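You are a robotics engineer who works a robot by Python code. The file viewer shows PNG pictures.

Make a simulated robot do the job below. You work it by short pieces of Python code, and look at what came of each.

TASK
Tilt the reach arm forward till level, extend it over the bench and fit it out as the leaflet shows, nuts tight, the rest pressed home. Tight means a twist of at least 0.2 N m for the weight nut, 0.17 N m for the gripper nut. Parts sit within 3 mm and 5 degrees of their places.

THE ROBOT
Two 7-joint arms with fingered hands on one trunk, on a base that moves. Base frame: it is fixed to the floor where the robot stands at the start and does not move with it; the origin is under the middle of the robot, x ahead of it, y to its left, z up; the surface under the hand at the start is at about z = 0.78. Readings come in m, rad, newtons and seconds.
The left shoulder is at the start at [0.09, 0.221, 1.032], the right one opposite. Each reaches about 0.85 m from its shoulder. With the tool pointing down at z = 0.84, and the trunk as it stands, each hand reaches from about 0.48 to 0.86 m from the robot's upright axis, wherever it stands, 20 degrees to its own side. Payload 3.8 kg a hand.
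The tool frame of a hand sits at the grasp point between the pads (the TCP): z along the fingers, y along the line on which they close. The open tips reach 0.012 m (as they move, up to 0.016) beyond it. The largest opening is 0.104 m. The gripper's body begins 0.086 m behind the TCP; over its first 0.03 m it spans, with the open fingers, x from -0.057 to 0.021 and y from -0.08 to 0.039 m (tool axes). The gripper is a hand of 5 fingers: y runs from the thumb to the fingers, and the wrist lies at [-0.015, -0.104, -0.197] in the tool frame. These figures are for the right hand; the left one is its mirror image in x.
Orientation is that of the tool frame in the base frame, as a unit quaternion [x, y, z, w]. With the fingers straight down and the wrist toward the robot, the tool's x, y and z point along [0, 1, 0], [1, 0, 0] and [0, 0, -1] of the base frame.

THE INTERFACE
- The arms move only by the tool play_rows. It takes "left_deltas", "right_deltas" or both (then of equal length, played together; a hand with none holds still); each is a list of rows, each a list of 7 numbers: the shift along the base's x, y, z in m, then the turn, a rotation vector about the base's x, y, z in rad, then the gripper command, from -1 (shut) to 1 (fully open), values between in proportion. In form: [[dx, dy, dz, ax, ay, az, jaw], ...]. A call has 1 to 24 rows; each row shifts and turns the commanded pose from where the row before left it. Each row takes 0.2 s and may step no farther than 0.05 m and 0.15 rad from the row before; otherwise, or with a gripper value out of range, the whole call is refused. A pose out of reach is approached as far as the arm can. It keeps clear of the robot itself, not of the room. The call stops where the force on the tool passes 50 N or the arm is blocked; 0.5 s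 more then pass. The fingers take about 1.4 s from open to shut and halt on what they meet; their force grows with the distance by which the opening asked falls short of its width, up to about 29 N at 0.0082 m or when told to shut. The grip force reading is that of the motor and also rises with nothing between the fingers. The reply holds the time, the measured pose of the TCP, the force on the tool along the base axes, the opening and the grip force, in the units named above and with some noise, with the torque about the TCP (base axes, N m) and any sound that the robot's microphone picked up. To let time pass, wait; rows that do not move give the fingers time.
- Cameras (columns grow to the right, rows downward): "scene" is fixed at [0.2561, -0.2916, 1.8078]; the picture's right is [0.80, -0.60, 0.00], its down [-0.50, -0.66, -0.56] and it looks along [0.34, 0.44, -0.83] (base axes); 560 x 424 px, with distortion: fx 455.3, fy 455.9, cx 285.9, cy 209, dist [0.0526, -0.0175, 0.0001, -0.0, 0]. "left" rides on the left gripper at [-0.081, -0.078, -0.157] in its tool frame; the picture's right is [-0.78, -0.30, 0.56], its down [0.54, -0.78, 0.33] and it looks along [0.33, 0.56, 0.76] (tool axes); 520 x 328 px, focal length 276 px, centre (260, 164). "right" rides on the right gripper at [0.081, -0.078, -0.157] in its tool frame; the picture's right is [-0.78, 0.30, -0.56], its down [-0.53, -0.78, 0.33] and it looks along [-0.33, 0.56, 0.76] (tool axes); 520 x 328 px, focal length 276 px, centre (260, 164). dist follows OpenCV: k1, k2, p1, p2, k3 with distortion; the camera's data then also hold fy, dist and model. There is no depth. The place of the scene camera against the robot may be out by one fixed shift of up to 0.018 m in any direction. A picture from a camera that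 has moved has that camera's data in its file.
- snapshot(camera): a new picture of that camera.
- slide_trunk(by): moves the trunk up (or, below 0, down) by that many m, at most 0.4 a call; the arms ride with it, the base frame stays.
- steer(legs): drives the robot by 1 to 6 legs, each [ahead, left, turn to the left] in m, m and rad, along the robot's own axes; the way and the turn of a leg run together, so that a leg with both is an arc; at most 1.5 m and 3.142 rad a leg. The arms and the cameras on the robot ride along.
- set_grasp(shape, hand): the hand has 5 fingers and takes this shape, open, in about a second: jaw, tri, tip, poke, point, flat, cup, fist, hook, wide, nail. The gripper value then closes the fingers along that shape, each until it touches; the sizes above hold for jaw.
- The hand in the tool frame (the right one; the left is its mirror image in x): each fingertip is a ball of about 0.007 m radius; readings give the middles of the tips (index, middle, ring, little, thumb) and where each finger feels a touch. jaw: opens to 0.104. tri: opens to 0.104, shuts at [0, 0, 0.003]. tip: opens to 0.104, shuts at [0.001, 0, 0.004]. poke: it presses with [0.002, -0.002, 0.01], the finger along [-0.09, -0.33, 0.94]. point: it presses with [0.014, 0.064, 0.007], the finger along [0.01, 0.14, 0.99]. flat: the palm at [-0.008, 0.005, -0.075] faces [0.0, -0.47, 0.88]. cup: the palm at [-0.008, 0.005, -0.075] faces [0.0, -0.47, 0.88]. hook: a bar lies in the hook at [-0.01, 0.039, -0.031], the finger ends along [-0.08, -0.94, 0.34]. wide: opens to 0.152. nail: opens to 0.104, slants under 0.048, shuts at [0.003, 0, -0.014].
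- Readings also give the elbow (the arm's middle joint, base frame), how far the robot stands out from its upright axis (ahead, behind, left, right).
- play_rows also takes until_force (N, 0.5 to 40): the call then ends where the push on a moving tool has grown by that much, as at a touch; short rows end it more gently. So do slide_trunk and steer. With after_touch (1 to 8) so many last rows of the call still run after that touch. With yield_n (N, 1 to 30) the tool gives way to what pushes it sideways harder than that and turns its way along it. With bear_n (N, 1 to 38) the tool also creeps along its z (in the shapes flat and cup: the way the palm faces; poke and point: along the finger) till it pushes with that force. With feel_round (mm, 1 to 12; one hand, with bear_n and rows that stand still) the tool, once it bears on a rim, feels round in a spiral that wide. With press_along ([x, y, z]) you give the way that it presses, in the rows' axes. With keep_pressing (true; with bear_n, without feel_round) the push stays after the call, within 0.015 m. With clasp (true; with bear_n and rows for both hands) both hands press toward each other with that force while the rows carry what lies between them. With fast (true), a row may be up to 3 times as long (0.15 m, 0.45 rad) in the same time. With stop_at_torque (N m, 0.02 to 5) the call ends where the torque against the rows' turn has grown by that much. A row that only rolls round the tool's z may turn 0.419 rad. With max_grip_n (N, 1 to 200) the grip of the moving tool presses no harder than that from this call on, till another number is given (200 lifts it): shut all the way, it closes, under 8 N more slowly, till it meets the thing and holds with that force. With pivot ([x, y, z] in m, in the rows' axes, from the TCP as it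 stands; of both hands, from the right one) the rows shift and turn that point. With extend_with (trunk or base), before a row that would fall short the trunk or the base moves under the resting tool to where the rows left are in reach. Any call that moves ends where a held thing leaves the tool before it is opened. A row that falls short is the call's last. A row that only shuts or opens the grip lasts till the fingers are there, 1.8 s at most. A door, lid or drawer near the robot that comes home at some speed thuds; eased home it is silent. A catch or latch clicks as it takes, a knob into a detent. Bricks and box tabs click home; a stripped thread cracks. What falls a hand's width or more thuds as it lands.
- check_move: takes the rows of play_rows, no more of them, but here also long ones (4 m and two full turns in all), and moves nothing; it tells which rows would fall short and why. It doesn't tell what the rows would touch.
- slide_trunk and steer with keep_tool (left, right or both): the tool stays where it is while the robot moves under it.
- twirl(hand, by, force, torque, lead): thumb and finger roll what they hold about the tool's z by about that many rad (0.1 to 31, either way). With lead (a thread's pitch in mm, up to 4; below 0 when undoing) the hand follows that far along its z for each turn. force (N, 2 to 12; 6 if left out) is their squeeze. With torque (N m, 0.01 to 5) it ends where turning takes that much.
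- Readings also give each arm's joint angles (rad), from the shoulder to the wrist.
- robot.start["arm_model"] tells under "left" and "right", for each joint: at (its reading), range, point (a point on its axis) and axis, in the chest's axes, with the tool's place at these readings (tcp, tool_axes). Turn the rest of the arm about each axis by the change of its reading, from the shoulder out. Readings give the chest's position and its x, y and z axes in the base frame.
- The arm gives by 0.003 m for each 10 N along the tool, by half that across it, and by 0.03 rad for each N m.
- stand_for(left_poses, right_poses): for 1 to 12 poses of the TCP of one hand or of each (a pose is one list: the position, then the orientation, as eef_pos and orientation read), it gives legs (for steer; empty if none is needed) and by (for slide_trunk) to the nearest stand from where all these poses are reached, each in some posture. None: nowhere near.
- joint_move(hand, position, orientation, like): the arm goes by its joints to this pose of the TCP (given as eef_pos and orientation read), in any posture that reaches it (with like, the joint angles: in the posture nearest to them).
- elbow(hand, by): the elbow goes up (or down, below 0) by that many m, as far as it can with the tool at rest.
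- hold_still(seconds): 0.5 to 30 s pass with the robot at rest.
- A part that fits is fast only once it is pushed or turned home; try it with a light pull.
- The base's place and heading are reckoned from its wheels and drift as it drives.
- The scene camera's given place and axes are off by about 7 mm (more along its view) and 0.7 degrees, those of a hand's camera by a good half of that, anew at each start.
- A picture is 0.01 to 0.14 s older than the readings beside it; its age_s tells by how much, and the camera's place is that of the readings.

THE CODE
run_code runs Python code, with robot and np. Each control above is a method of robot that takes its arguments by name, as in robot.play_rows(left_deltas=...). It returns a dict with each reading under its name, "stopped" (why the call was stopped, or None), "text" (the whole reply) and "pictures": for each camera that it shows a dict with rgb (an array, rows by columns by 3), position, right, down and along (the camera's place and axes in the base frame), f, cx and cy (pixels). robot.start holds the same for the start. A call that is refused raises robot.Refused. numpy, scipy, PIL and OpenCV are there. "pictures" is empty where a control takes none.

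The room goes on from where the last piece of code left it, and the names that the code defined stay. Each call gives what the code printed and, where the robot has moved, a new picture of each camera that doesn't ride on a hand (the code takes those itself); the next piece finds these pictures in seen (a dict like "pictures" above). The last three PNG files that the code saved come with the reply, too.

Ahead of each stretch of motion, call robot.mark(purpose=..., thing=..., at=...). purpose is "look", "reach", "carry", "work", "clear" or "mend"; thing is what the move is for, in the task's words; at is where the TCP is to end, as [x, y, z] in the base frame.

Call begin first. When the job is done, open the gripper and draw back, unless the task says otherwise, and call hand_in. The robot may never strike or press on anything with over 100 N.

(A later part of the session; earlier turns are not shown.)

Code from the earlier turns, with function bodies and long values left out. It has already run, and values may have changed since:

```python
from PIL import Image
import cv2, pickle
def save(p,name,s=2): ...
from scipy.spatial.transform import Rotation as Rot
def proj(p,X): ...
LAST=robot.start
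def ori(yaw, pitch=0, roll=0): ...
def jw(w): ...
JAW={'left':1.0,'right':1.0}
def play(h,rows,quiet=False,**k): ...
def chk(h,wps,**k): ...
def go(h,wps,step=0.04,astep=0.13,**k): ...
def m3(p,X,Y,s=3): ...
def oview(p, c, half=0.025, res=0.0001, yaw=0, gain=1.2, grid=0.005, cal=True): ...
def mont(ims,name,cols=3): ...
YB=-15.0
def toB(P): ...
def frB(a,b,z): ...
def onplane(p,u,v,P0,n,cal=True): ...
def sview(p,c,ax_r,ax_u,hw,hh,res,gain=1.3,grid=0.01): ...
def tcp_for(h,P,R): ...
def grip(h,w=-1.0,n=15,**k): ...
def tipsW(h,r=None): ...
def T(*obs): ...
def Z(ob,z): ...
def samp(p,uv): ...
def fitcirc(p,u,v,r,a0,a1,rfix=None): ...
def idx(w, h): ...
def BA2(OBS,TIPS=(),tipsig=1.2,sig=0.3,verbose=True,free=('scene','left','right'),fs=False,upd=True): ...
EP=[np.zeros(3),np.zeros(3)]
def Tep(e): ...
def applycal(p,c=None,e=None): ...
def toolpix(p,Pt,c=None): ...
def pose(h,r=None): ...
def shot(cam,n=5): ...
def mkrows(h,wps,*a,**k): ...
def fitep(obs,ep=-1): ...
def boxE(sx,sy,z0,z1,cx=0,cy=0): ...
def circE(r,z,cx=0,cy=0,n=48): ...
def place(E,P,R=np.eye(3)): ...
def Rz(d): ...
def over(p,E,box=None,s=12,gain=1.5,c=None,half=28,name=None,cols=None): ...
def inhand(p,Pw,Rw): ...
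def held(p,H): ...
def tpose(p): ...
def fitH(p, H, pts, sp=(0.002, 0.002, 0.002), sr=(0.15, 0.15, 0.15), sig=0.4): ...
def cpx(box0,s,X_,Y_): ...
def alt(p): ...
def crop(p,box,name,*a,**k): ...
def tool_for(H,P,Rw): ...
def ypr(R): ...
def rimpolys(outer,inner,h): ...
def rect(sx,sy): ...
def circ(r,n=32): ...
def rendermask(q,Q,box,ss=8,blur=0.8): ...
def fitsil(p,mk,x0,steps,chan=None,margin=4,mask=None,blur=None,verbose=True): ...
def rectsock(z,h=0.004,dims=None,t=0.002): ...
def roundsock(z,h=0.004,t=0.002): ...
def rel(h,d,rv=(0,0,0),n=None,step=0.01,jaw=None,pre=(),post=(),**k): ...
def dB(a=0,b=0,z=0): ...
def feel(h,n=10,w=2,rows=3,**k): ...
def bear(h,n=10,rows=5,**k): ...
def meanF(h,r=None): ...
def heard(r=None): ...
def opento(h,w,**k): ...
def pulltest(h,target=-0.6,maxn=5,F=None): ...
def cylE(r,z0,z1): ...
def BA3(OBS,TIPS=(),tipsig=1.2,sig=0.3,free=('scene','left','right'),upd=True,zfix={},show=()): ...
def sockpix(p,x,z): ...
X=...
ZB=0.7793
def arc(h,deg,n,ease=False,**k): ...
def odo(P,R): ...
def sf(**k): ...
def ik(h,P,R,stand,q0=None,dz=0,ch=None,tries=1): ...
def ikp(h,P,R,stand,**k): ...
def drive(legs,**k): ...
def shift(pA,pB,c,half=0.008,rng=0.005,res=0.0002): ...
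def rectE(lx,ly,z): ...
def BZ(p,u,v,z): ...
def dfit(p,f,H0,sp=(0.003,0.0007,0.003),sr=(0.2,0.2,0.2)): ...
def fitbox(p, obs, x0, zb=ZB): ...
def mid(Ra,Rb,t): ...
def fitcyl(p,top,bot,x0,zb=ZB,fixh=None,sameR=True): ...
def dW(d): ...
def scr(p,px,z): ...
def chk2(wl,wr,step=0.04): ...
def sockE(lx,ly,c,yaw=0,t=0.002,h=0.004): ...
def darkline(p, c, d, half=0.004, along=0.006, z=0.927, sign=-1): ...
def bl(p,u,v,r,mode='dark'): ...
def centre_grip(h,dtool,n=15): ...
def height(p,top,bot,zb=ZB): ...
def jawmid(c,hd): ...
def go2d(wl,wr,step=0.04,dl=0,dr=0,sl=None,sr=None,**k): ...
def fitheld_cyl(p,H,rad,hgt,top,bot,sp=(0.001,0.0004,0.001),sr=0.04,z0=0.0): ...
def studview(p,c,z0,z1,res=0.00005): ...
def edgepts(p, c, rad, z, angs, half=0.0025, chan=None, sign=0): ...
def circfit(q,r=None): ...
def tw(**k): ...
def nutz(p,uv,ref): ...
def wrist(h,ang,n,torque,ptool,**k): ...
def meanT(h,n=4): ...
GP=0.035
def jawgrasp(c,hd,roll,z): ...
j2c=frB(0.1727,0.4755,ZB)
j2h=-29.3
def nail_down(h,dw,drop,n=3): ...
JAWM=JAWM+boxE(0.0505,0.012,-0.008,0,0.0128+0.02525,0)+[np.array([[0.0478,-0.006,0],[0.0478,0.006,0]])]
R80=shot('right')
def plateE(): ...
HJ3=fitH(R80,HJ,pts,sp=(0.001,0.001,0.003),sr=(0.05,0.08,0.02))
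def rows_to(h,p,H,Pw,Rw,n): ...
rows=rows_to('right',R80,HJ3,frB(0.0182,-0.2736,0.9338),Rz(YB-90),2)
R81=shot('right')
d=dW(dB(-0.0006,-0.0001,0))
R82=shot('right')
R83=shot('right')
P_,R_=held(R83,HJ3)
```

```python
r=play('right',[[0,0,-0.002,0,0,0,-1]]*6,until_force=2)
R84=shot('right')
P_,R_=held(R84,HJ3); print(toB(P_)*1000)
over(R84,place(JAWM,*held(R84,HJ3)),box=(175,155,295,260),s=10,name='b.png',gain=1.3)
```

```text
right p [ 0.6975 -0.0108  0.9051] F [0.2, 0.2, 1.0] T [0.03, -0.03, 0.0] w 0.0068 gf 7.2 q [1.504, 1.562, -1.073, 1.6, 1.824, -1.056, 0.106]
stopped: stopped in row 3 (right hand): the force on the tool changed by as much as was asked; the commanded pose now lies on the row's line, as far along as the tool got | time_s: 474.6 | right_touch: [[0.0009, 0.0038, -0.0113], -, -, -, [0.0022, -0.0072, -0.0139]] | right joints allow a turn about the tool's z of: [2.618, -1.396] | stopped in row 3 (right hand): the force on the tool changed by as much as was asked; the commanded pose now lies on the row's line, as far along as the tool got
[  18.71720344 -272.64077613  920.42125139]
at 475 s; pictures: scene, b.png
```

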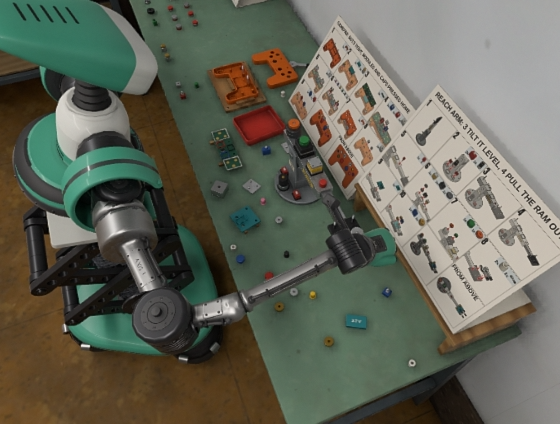

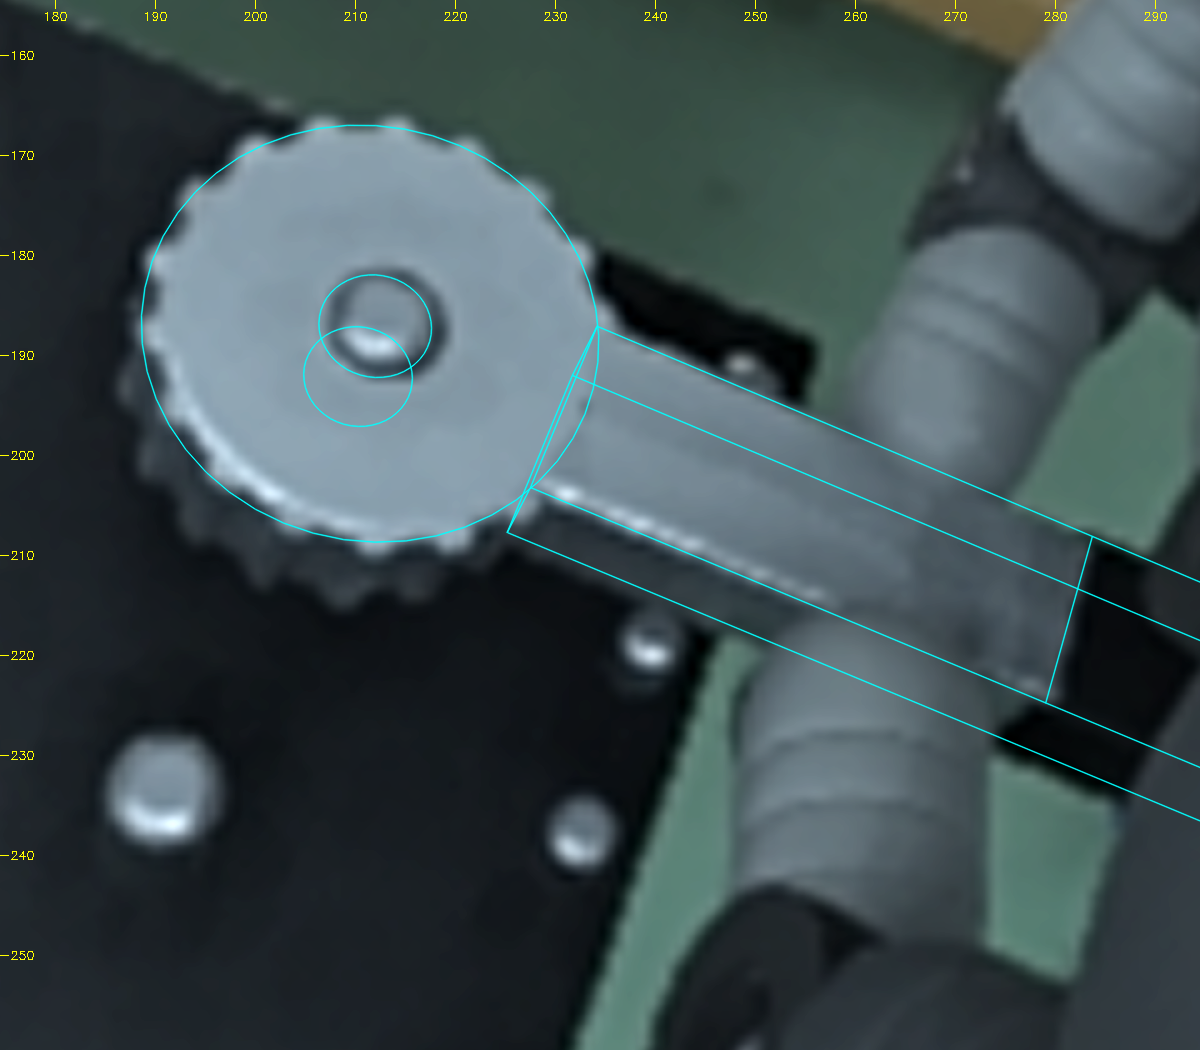

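```python
robot.mark(purpose='clear',thing='jaw',at=[float(x) for x in pose('right')[0]+[0,0,0.04]])
opento('right',0.021)
R85=shot('right')
over(R85,place(JAWM,*held(R85,HJ3)),box=(175,155,295,260),s=10,name='b.png',gain=1.8)
```

```text
right p [ 0.6978 -0.0108  0.9048] F [0.2, 0.3, 0.0] T [-0.01, 0.0, -0.01] w 0.0209 gf 0.0 q [1.504, 1.562, -1.073, 1.6, 1.824, -1.056, 0.106]
stopped: None | time_s: 476.1 | left_mean force: [-0.07, 0.27, -0.01] | right_mean force: [-0.22, 0.02, 0.13] | right joints allow a turn about the tool's z of: [2.618, -1.396]
at 476 s; pictures: scene, b.png
```

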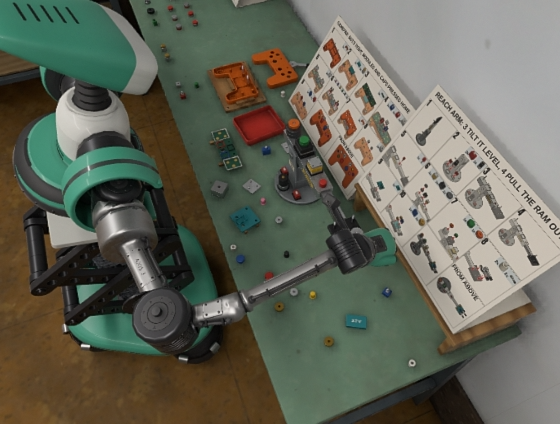

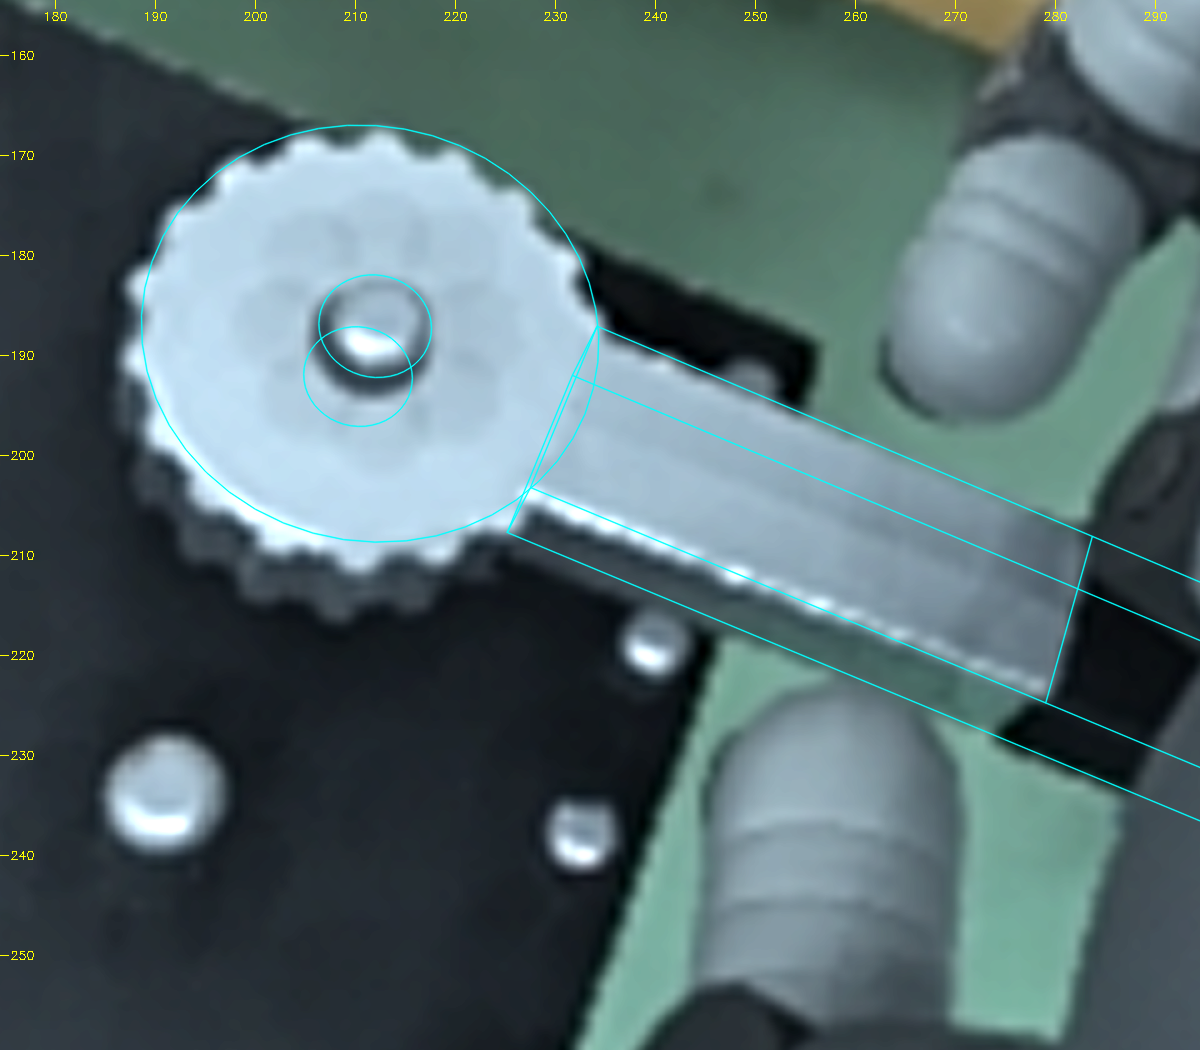

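```python
for b_ in (0.36,0.40,0.44,0.48):
    for roll in (0,-8,-15):
        Pg,Rg=jawgrasp(j2c,j2h,roll,ZB+0.008); print(b_,roll,end=' '); ikp('right',Pg,Rg,(-0.532,b_,0))
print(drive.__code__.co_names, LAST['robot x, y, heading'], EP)
```

```text
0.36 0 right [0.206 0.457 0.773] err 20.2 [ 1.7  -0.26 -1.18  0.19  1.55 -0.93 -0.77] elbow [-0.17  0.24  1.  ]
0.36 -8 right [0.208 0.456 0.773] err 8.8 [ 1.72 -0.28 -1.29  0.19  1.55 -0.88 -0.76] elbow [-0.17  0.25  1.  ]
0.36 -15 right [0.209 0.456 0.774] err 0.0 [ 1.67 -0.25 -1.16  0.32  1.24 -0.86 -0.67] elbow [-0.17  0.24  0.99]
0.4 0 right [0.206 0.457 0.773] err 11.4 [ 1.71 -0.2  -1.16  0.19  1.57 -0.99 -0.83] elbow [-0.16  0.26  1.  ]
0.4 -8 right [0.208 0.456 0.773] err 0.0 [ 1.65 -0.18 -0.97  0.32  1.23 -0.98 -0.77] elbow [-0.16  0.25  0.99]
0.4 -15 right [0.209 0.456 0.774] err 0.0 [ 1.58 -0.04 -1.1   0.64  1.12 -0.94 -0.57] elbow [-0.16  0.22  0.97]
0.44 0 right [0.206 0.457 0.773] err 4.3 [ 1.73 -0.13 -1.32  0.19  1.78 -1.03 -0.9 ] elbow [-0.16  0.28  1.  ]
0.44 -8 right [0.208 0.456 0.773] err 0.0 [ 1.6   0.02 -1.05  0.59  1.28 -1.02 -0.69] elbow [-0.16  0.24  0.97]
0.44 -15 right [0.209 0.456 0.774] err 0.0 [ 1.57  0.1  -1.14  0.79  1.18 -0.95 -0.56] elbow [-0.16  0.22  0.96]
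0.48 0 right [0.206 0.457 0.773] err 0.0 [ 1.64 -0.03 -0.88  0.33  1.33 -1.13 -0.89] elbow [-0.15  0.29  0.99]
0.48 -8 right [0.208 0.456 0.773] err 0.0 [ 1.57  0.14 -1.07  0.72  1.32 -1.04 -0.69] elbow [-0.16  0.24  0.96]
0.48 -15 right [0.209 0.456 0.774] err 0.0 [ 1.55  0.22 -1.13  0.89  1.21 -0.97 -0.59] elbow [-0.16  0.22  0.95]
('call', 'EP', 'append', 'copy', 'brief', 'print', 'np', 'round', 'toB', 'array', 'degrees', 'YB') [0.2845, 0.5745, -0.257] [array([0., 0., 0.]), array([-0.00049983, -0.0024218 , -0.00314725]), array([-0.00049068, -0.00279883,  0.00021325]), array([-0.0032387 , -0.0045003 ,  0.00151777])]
at 476 s; pictures: none, as the robot has not moved
```

```python
Pr_,Rr_=pose('right')
R1_=ori(YB+15,0,5)
wr=[(Pr_+[0,0,0.035],Rr_,jw(0.024)),(frB(-0.01,-0.24,1.02),R1_,jw(0.024))]
go('right',wr[:1],step=0.018)
R86=shot('right')
go('right',wr[1:],step=0.04)
R87=shot('right')
robot.mark(purpose='reach',thing='jaw',at=[float(x) for x in frB(0.208,0.456,0.773)])
drive([[0,0.27,0]])
R88=shot('right'); S33=shot('scene')
save(R88,'a.png',3); crop(R86,(140,130,320,300),'b.png',s=7,gain=1.8)
```

```text
right p [ 0.699  -0.0113  0.9404] F [0.6, 0.8, 0.9] T [0.02, -0.02, -0.01] w 0.0229 gf 0.1 q [1.55, 1.534, -1.011, 1.574, 1.799, -1.162, 0.134]
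stopped: None | time_s: 477.2 | right joints allow a turn about the tool's z of: [2.443, -1.396]
right p [0.6864 0.063  1.0195] F [-0.4, -0.1, -0.2] T [-0.01, 0.0, -0.02] w 0.023 gf 0.1 q [1.691, 1.433, -0.869, 1.742, 1.686, -1.461, 0.098]
stopped: None | time_s: 478.6 | right joints allow a turn about the tool's z of: [1.222, -1.396]
left p [0.906  1.218  1.0016] F [-0.2, -0.7, -0.2] T [0.02, 0.01, 0.0] w 0.0308 gf 0.0 q [1.819, 1.799, -1.075, 1.731, 1.847, -1.407, -0.286]
right p [0.7566 0.325  1.0184] F [0.6, -0.9, -0.4] T [0.0, -0.02, -0.01] w 0.023 gf 0.0 q [1.689, 1.435, -0.869, 1.74, 1.688, -1.459, 0.096]
stopped: None | time_s: 480.7
base [-0.53   0.426] 0.3322804446509249
at 481 s; pictures: scene, a.png, b.png
```

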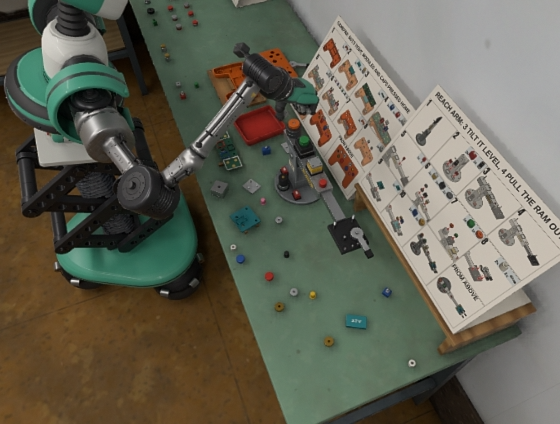

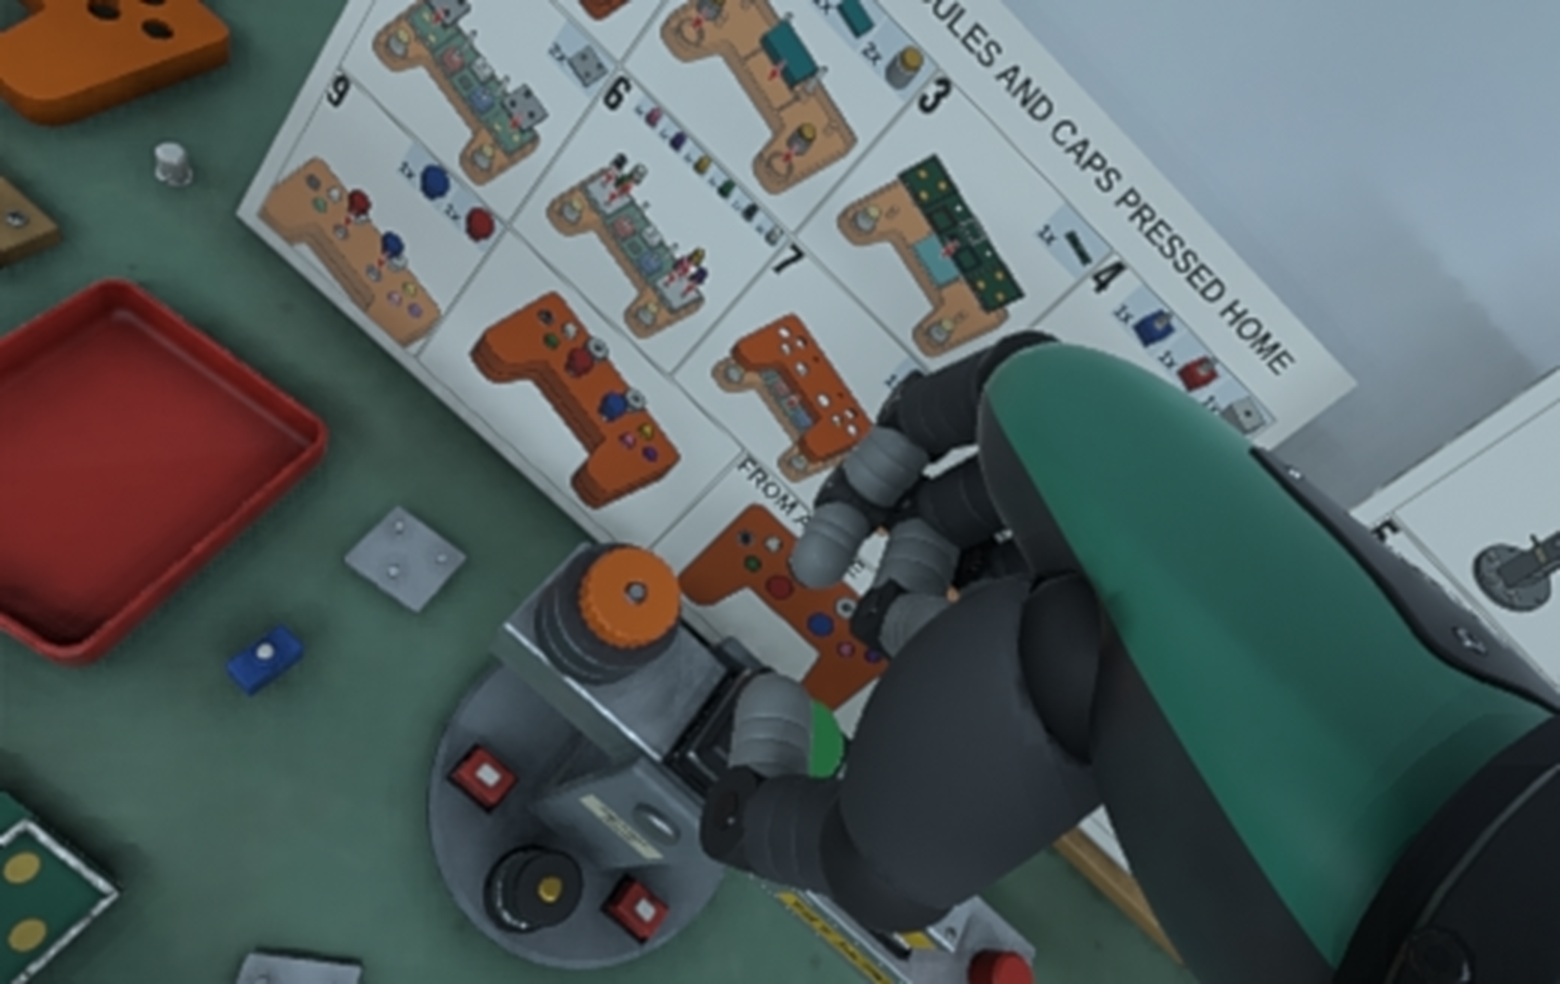

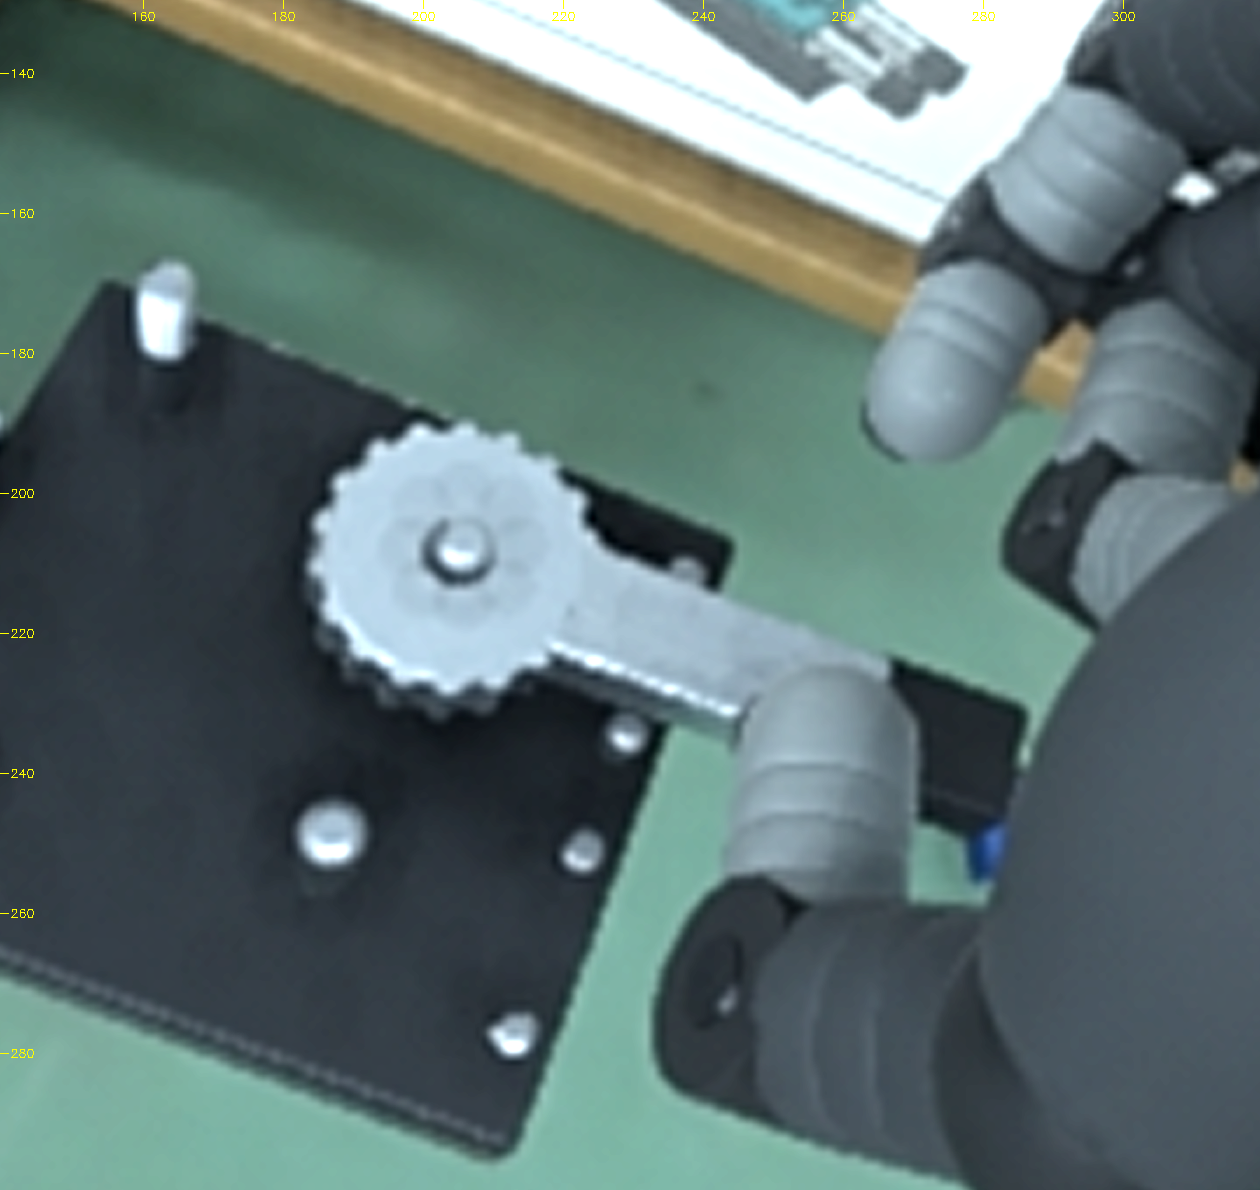

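```python
import inspect
print(EP[-1],len(EP),R88['ep'])
fitep([(X['servo'],(R88,265/3,651/3)),(X['mcap'],(R88,549/3,887/3)),(X['swL'],(R88,487/3,776/3)),(X['swR'],(R88,641/3,909/3))])
print({k:np.round(toB(v),4).tolist() for k,v in X.items()})
im=crop(R88,(0,0,520,328),'/tmp/a.png',3,gain=1.3)
q=applycal(R88)
for k,v in X.items():
    uv=(proj(q,v)+0.5)*3-0.5
    if 0<uv[0]<1560 and 0<uv[1]<984: cv2.circle(im,(int(uv[0]),int(uv[1])),4,(255,0,255),1); cv2.putText(im,k,(int(uv[0])+5,int(uv[1])),0,0.4,(255,255,0),1)
Image.fromarray(im).save('/tmp/a.png')
crop(S33,(0,0,560,424),'/tmp/b.png',2,gain=1.2);
print(j2c,toB(j2c),j2h)
```

```text
[-0.0032387  -0.0045003   0.00151777] 5 4
drift [-0.004  -0.0068  0.0059] [[-0.1, -0.0], [0.1, -0.0], [-0.4, -0.5], [0.6, 0.5]]
{'sockM': [-0.0499, 0.001, 0.7937], 'sockL': [-0.0292, 0.0446, 0.7936], 'sockR': [-0.0295, -0.0431, 0.7937], 'screwR': [0.0243, -0.0575, 0.7915], 'motor': [-0.1799, -0.1666, 0.8229], 'wsp': [-0.2387, -0.1264, 0.7898], 'pin': [-0.2155, 0.0587, 0.8138], 'pink': [-0.1185, -0.022, 0.7927], 'sp': [-0.1021, -0.0956, 0.7925], 'servo': [-0.0474, 0.1421, 0.8063], 'w1': [0.247, 0.5629, 0.79], 'jaw2': [0.2205, 0.4726, 0.788], 'pcb1': [-0.1523, 0.2591, 0.7915], 'pcb2': [-0.1413, 0.1422, 0.791], 'bl': [0.0615, -0.3792, 0.7935], 'step': [0.0469, -0.4818, 0.8141], 'wsp2': [0.029, -0.5437, 0.7895], 'BR': [0.1014, -0.54, 0.8863], 'brass2': [-0.1176, -0.4351, 0.7927], 'brass1': [-0.1899, -0.3185, 0.7926], 'grey': [-0.1441, -0.2979, 0.7926], 'sw1': [-0.1671, -0.4133, 0.7969], 'sw2': [-0.1459, -0.494, 0.7974], 'w2': [-0.052, -0.5143, 0.7914], 'spot': [-0.187, -0.4268, 0.7793], 'screwL': [0.0223, 0.0586, 0.7947], 'swL': [-0.0299, 0.0453, 0.8097], 'plA': [-0.1583, -0.076, 0.793], 'plB': [-0.1691, -0.0313, 0.793], 'plC': [-0.2025, -0.0472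, 0.7933], 'plD': [-0.1953, -0.0769, 0.7933], 'swR': [-0.0299, -0.0427, 0.8097], 'mcap': [-0.0499, 0.001, 0.8355], 'stud': [0.0035, 0.059, 0.961]}
[1.04953071 0.70696378 0.7793    ] [0.1727 0.4755 0.7793] -29.3
at 481 s; pictures: a.png
```

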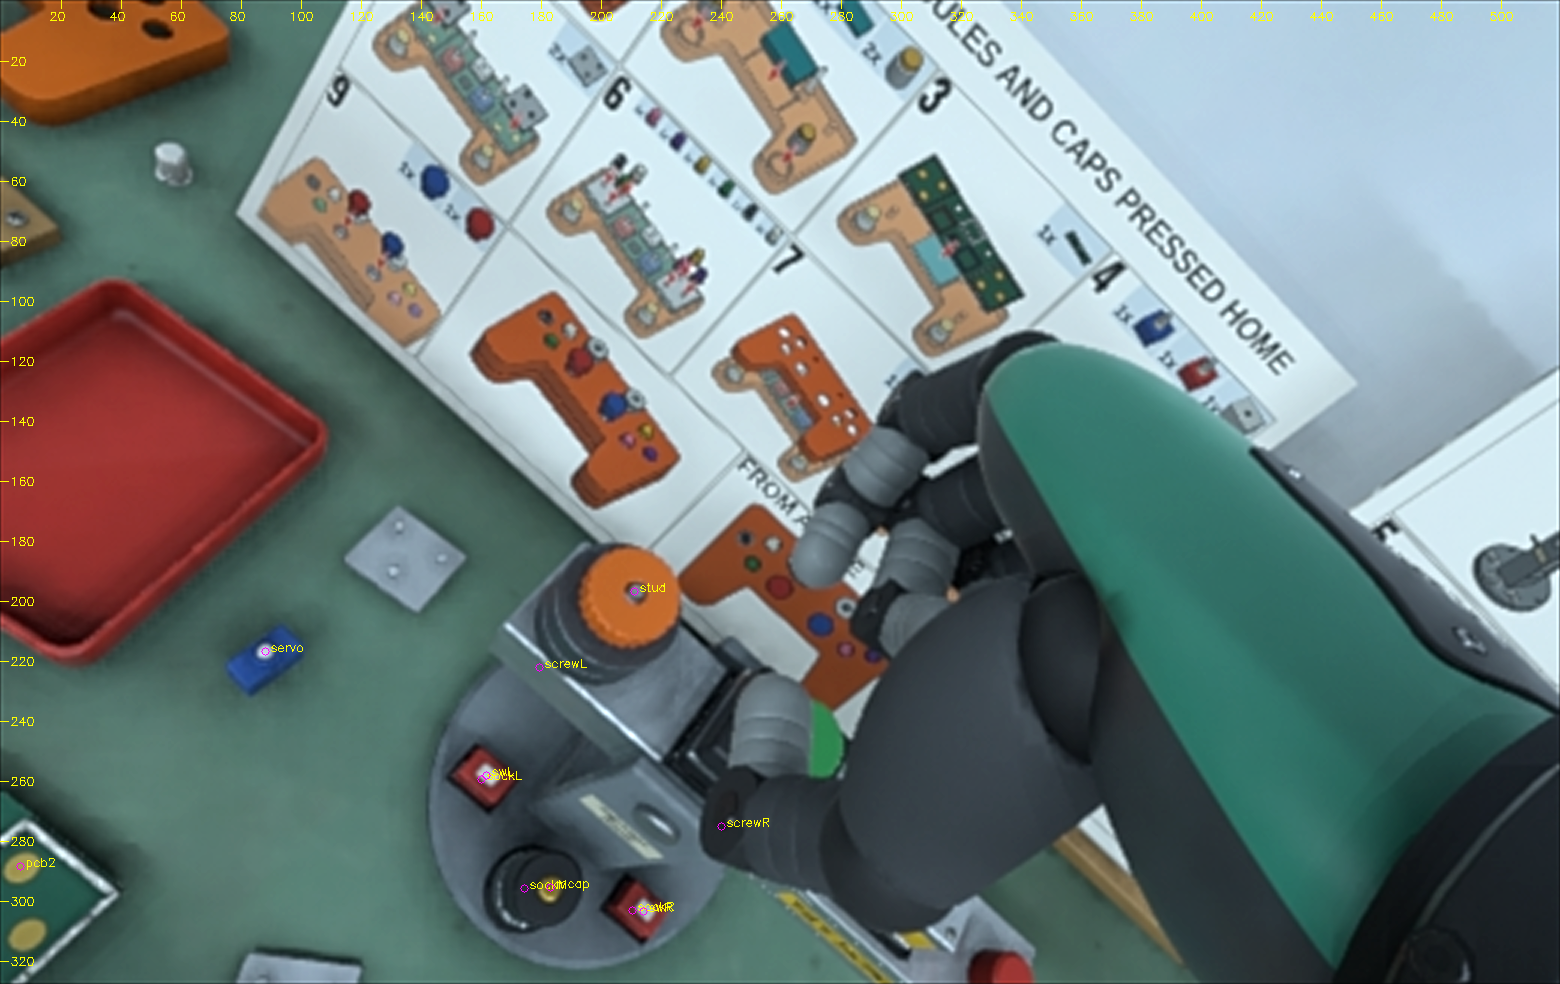

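```python
Pg,Rg=jawgrasp(j2c,j2h,-10,ZB+0.008)
print(toB(Pg),ypr(Rg))
P0,R0=pose('right');print(toB(P0),ypr(R0))
st=(-0.530,0.426,0.3)
e,q,pts=ik('right',Pg,Rg,st);print(e,np.round(q,2));print(np.round([toB(p) for p in pts],3))
Ph=Pg+[0,0,0.028]
w=[(frB(0.03,0.25,1.00),mid(R0,Rg,0.5),jw(0.024)),(frB(0.15,0.43,0.90),mid(R0,Rg,0.95),jw(0.024)),(Ph,Rg,jw(0.024))]
for P_,R_,_ in w:
    e,q,pts=ik('right',P_,R_,st);print(e,np.round(toB(P_),3),'wrist',np.round(toB(P_+R_@np.array([-0.015,-0.104,-0.197])),3),'elbow',np.round(toB(pts[3]),3), 'little',np.round(toB(P_+R_@np.array([-0.058,0.03,-0.03])),3))
chk('right',w);
print(LAST['right_elbow'] if 'right_elbow' in LAST else [k for k in LAST.keys()])
```

```text
[0.20823936 0.45612959 0.77354123] [ 60.7  -0.  -10. ]
[-0.0122432   0.02860869  1.0184    ] [15.6 -0.1  5.4]
0.0001674271731434847 [ 1.59  0.03 -1.08  0.65  1.24 -0.99 -0.63]
[[-0.439  0.274  1.032]
 [-0.439  0.205  1.032]
 [-0.354  0.203  1.009]
 [-0.153  0.225  0.967]
 [-0.05   0.259  0.958]
 [ 0.14   0.375  0.97 ]
 [ 0.163  0.4    0.927]]
4.449119229232871e-05 [0.03 0.25 1.  ] wrist [-0.051  0.177  1.195] elbow [-0.241 -0.009  1.   ] little [0.088 0.223 1.033]
0.001371887589980359 [0.15 0.43 0.9 ] wrist [0.081 0.349 1.096] elbow [-0.155  0.133  1.017] little [0.21  0.428 0.939]
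0.0001583643549884463 [0.208 0.456 0.802] wrist [0.14  0.375 0.998] elbow [-0.151  0.222  0.978] little [0.268 0.457 0.841]
right 16 rows: every row is in reach
right fingertips at the last pose, as now bent (base frame): [[1.097, 0.702, 0.815], [1.084, 0.684, 0.85], [1.093, 0.67, 0.861], [1.099, 0.663, 0.87], [1.069, 0.675, 0.816]]
[0.3759, 0.3109, 1.0435]
at 481 s; pictures: scene
```

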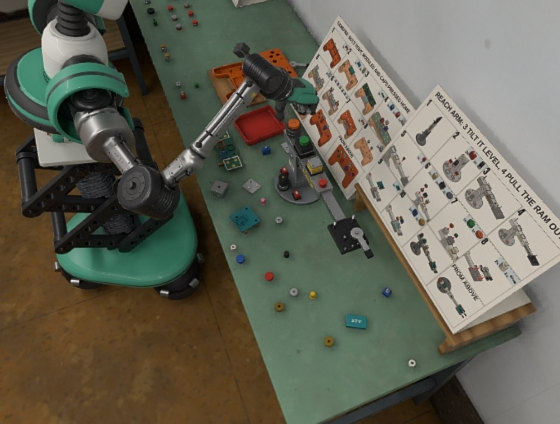

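```python
robot.mark(purpose='reach',thing='grey jaw',at=[float(v) for v in Pg])
r=go('right',w,step=0.04)
R89=shot('right')
pc=j2c+Rz(YB+j2h)@np.array([GP,0,0]);pc[2]=ZB+0.008
im1=oview(R89,pc,half=0.05,res=0.00015,yaw=YB+j2h+90,gain=1.4,grid=0.01)
im2=crop(R89,(130,60,390,320),'/tmp/t.png',3,gain=1.3)
mont([im1,im2],'/tmp/a.png')
print(toB(pose('right')[0]),ypr(pose('right')[1]))
```

```text
right p [1.0797 0.6824 0.8025] F [0.2, 0.4, -0.3] T [0.0, -0.01, 0.01] w 0.023 gf 0.1 q [1.674, -0.042, -1.15, 0.527, 1.333, -0.993, -0.653]
stopped: None | time_s: 484.5 | right joints allow a turn about the tool's z of: [1.571, 0.0]
[0.20819433 0.45958218 0.8025    ] [ 60.7  -0.2 -10.1]
at 485 s; pictures: scene, a.png
```

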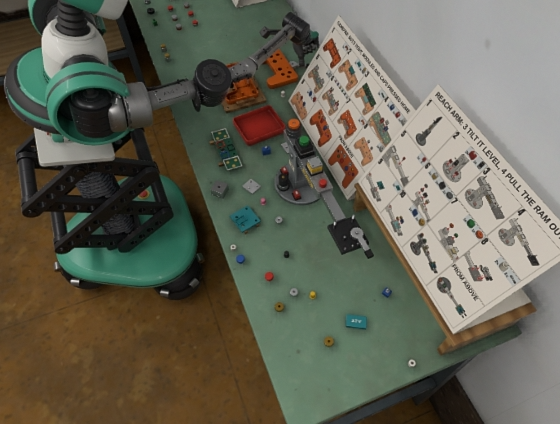

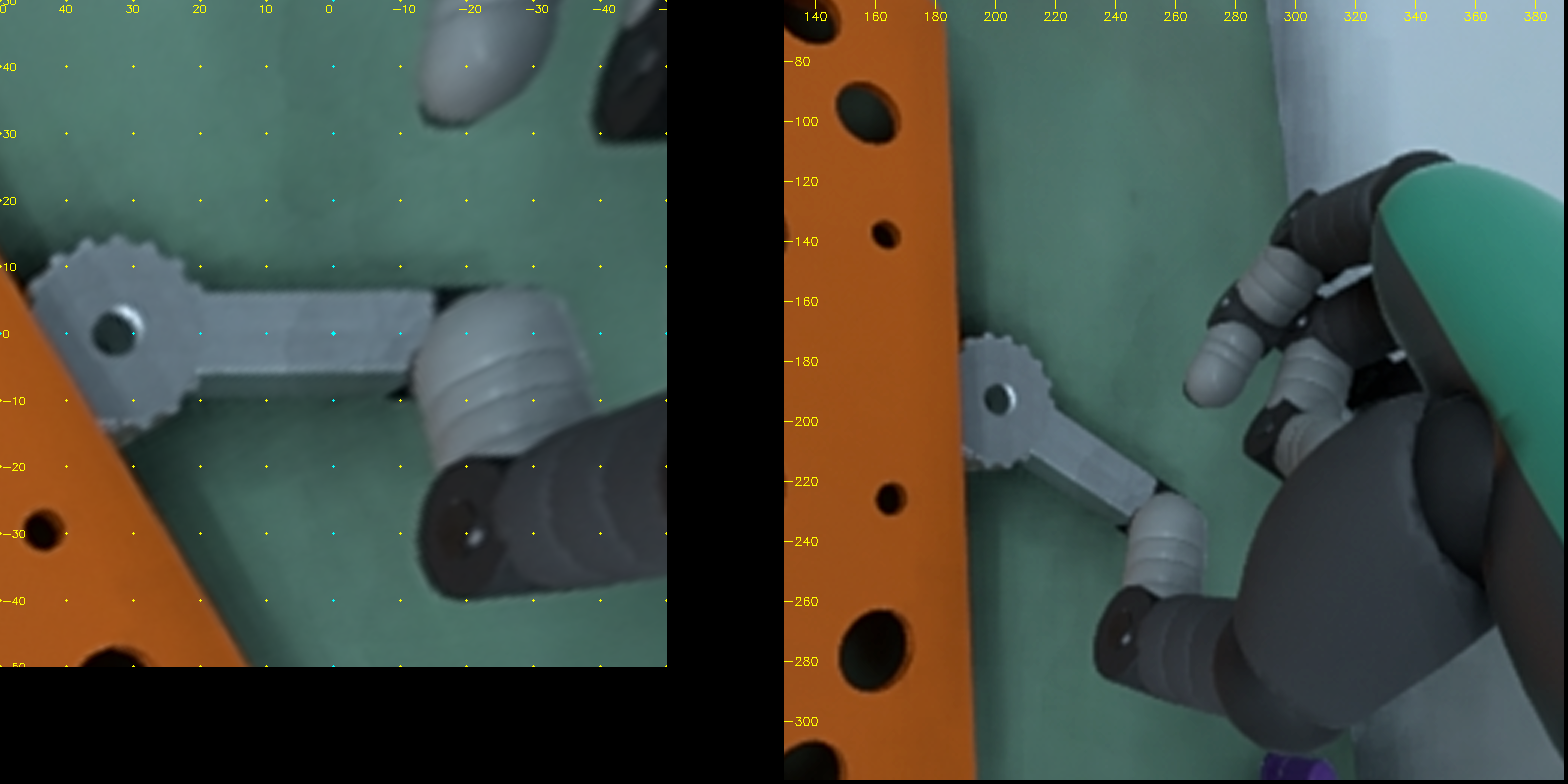

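```python
ux=Rz(YB+j2h)@np.array([1,0,0]);uy=Rz(YB+j2h)@np.array([0,1,0])
ring=pc-ux*0.0325+uy*0.0003
tgt=ring+ux*0.035
t,R_=tpose(R89)
pin_now=t+R_@np.array([0.003,-0.0005,-0.0145])
print('ring',toB(ring),'pinch now',toB(pin_now),'dw',np.round((tgt-pin_now)@np.array([ux,uy,[0,0,1]]).T*1000,1))
print(LAST['right_fingertips'],LAST['right_joint_angles'] if 'right_joint_angles' in LAST else '')
print([ (j['range']) for j in robot.start['arm_model']['right']['joints']] if 'joints' in robot.start['arm_model']['right'] else robot.start['arm_model']['right'])
dw=tgt-pin_now
d=dW(dw);d[2]=-0.029
print(robot.check_move(right_deltas=[[*map(float,d/3),0,0,0,JAW['right']]]*3+[[0,0,-0.003,0,0,0,JAW['right']]])['text'])
```

```text
ring [0.17502699 0.47453816 0.7873    ] pinch now [0.2043514  0.46059519 0.81621267] dw [  2.6  -2.2 -28.9]
[[0.002, 0.0185, -0.0127], [-0.0075, -0.0032, -0.0472], [-0.0249, -0.0072, -0.0549], [-0.0363, -0.0083, -0.0627], [0.003, -0.0206, -0.0146]] 
{'at': [2.25776, 0.43459, -1.10671, 1.2994, 1.24966, -1.84569, 0.76794], 'range': [[-1.15192, 2.96706], [-0.40143, 2.56563], [-2.56563, 2.56563], [0.03491, 2.51327], [-2.86234, 2.86234], [-2.00713, 2.00713], [-3.00197, 3.00197]], 'point': [[0.0396, -0.1522, 0.0002], [0.0396, -0.2212, 0.0002], [0.101, -0.2581, 0.0506], [0.2446, -0.3202, 0.1855], [0.2849, -0.2685, 0.2726], [0.3284, -0.1194, 0.4327], [0.3725, -0.1194, 0.3999]], 'axis': [[0.0, -1.0, -0.0001], [0.6344, 0.0001, -0.773], [0.7011, -0.4211, 0.5754], [-0.713, -0.4061, 0.5716], [0.1948, 0.6684, 0.7178], [0.4141, -0.7195, 0.5576], [0.8029, 0.0002, -0.5961]], 'slides': [False, False, False, False, False, False, False], 'tcp': [0.4843, -0.1043, 0.273], 'tool_axes': [[0.0, 1.0, 0.0002], [0.9593, 0.0, 0.2825], [0.2825, 0.0002, -0.9593]]}
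every row is in reach
right fingertips at the last pose, as now bent (base frame): [[1.097, 0.699, 0.783], [1.085, 0.68, 0.818], [1.093, 0.667, 0.829], [1.099, 0.659, 0.837], [1.069, 0.672, 0.784]]
at 485 s; pictures: scene
```

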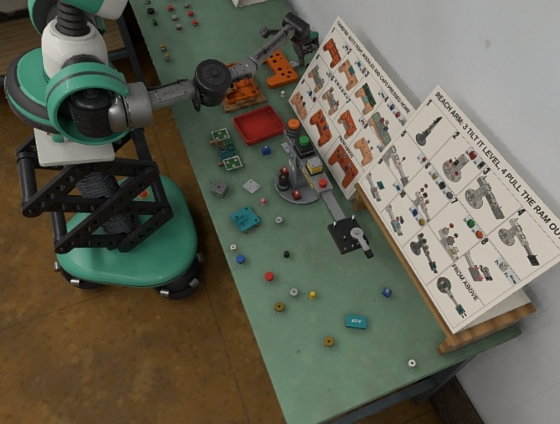

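```python
r=nail_down('right',dw,0.025)
R90=shot('right')
t,R_=tpose(R90);pin_now=t+R_@np.array([0.003,-0.0005,-0.0145])
print('pinch',toB(pin_now),np.round((tgt-pin_now)@np.array([ux,uy,[0,0,1]]).T*1000,1))
im1=oview(R90,np.array([*pin_now[:2],ZB+0.008]),half=0.05,res=0.00015,yaw=YB+j2h+90,gain=1.4,grid=0.01)
im2=crop(R90,(130,60,390,320),'/tmp/t.png',3,gain=1.3)
mont([im1,im2],'/tmp/a.png')
```

```text
right p [1.079  0.6775 0.7767] F [-0.3, 0.3, 0.3] T [0.02, -0.01, 0.0] w 0.023 gf 0.0 q [1.667, -0.04, -1.255, 0.494, 1.438, -0.93, -0.684]
stopped: None | time_s: 485.5 | right joints allow a turn about the tool's z of: [1.571, 0.0]
right p [1.0789 0.6785 0.7749] F [0.2, 0.3, -0.1] T [0.02, 0.01, -0.02] w 0.0239 gf 0.0 q [1.693, -0.047, -1.368, 0.464, 1.562, -0.899, -0.7]
stopped: stopped in row 4 (right hand): the force on the tool changed by as much as was asked; the commanded pose now lies on the row's line, as far along as the tool got | time_s: 486.7 | right joints allow a turn about the tool's z of: [1.571, 0.0] | stopped in row 4 (right hand): the force on the tool changed by as much as was asked; the commanded pose now lies on the row's line, as far along as the tool got
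pinch [0.2050743  0.45859962 0.7884837 ] [ 1.  -0.8 -1.2]
at 487 s; pictures: scene, a.png
```

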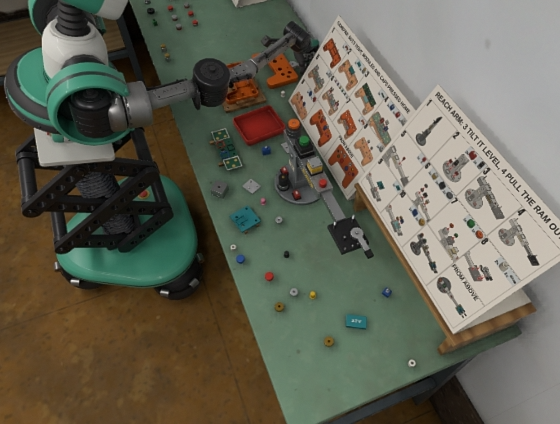

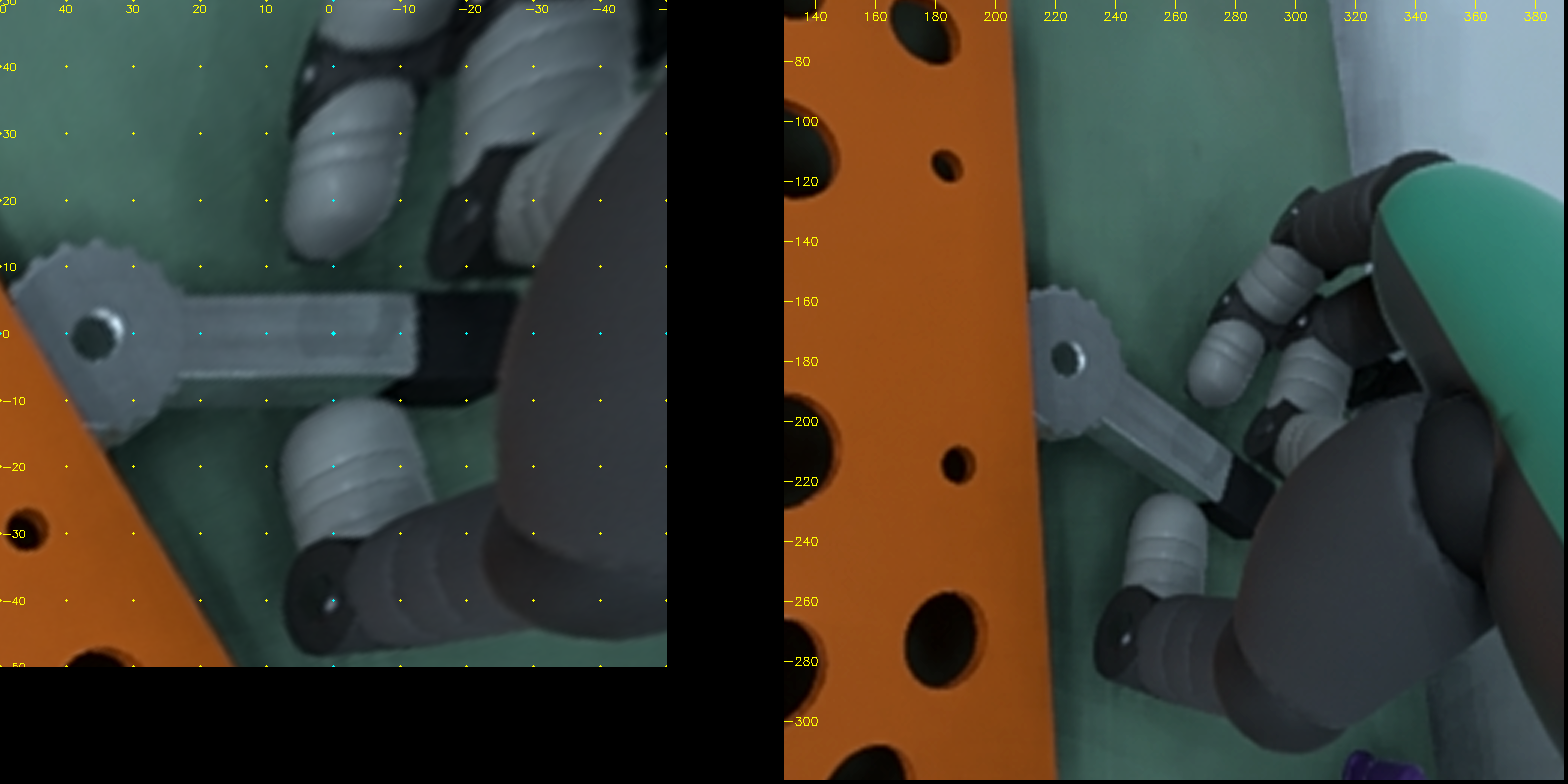

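```python
r=play('right',[[0]*6+[-1]]*2,max_grip_n=7,bear_n=3)
robot.mark(purpose='carry',thing='grey jaw',at=[float(v) for v in frB(-0.0131,-0.309,0.905)])
d=dW(dB(0.001,0,0.008))
r=play('right',[[*map(float,d),0,0,0,-1]]*4,max_grip_n=12)
R91=shot('right')
t,R_=tpose(R91);pin_now=t+R_@np.array([0.003,-0.0005,-0.0145])
print(LAST['right_fingertips'],toB(pin_now))
im1=oview(R91,pin_now,half=0.05,res=0.00015,yaw=YB+j2h+90,gain=1.4,grid=0.01)
im2=crop(R91,(130,60,390,320),'/tmp/t.png',3,gain=1.3)
mont([im1,im2],'/tmp/a.png')
```

```text
right p [1.079  0.6782 0.7745] F [0.0, -1.3, 3.1] T [0.02, -0.01, 0.05] w 0.0082 gf 6.7 q [1.691, -0.051, -1.365, 0.457, 1.562, -0.897, -0.707]
stopped: None | time_s: 489.0 | left_mean force: [-0.28, 0.19, 0.04] | right_mean force: [-0.51, -0.79, 2.88] | right_touch: [[0.0016, 0.0059, -0.0093], -, -, -, [0.0022, -0.0084, -0.0132]] | right joints allow a turn about the tool's z of: [1.571, 0.0]
right p [1.0842 0.6779 0.8045] F [-0.2, 0.1, -0.1] T [0.0, -0.04, -0.02] w 0.0058 gf 12.2 q [1.744, -0.075, -1.335, 0.412, 1.564, -0.949, -0.719]
stopped: None | time_s: 490.2 | right_touch: [[0.0022, 0.0043, -0.0094], -, -, -, [0.0017, -0.0077, -0.0126]] | right joints allow a turn about the tool's z of: [1.571, 0.0]
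[[0.0037, 0.0093, -0.0125], [-0.0079, -0.0024, -0.0594], [-0.0247, -0.0051, -0.0648], [-0.0373, -0.005, -0.0696], [0.0013, -0.0132, -0.015]] [0.21056829 0.45872522 0.81950633]
at 490 s; pictures: scene, a.png
```

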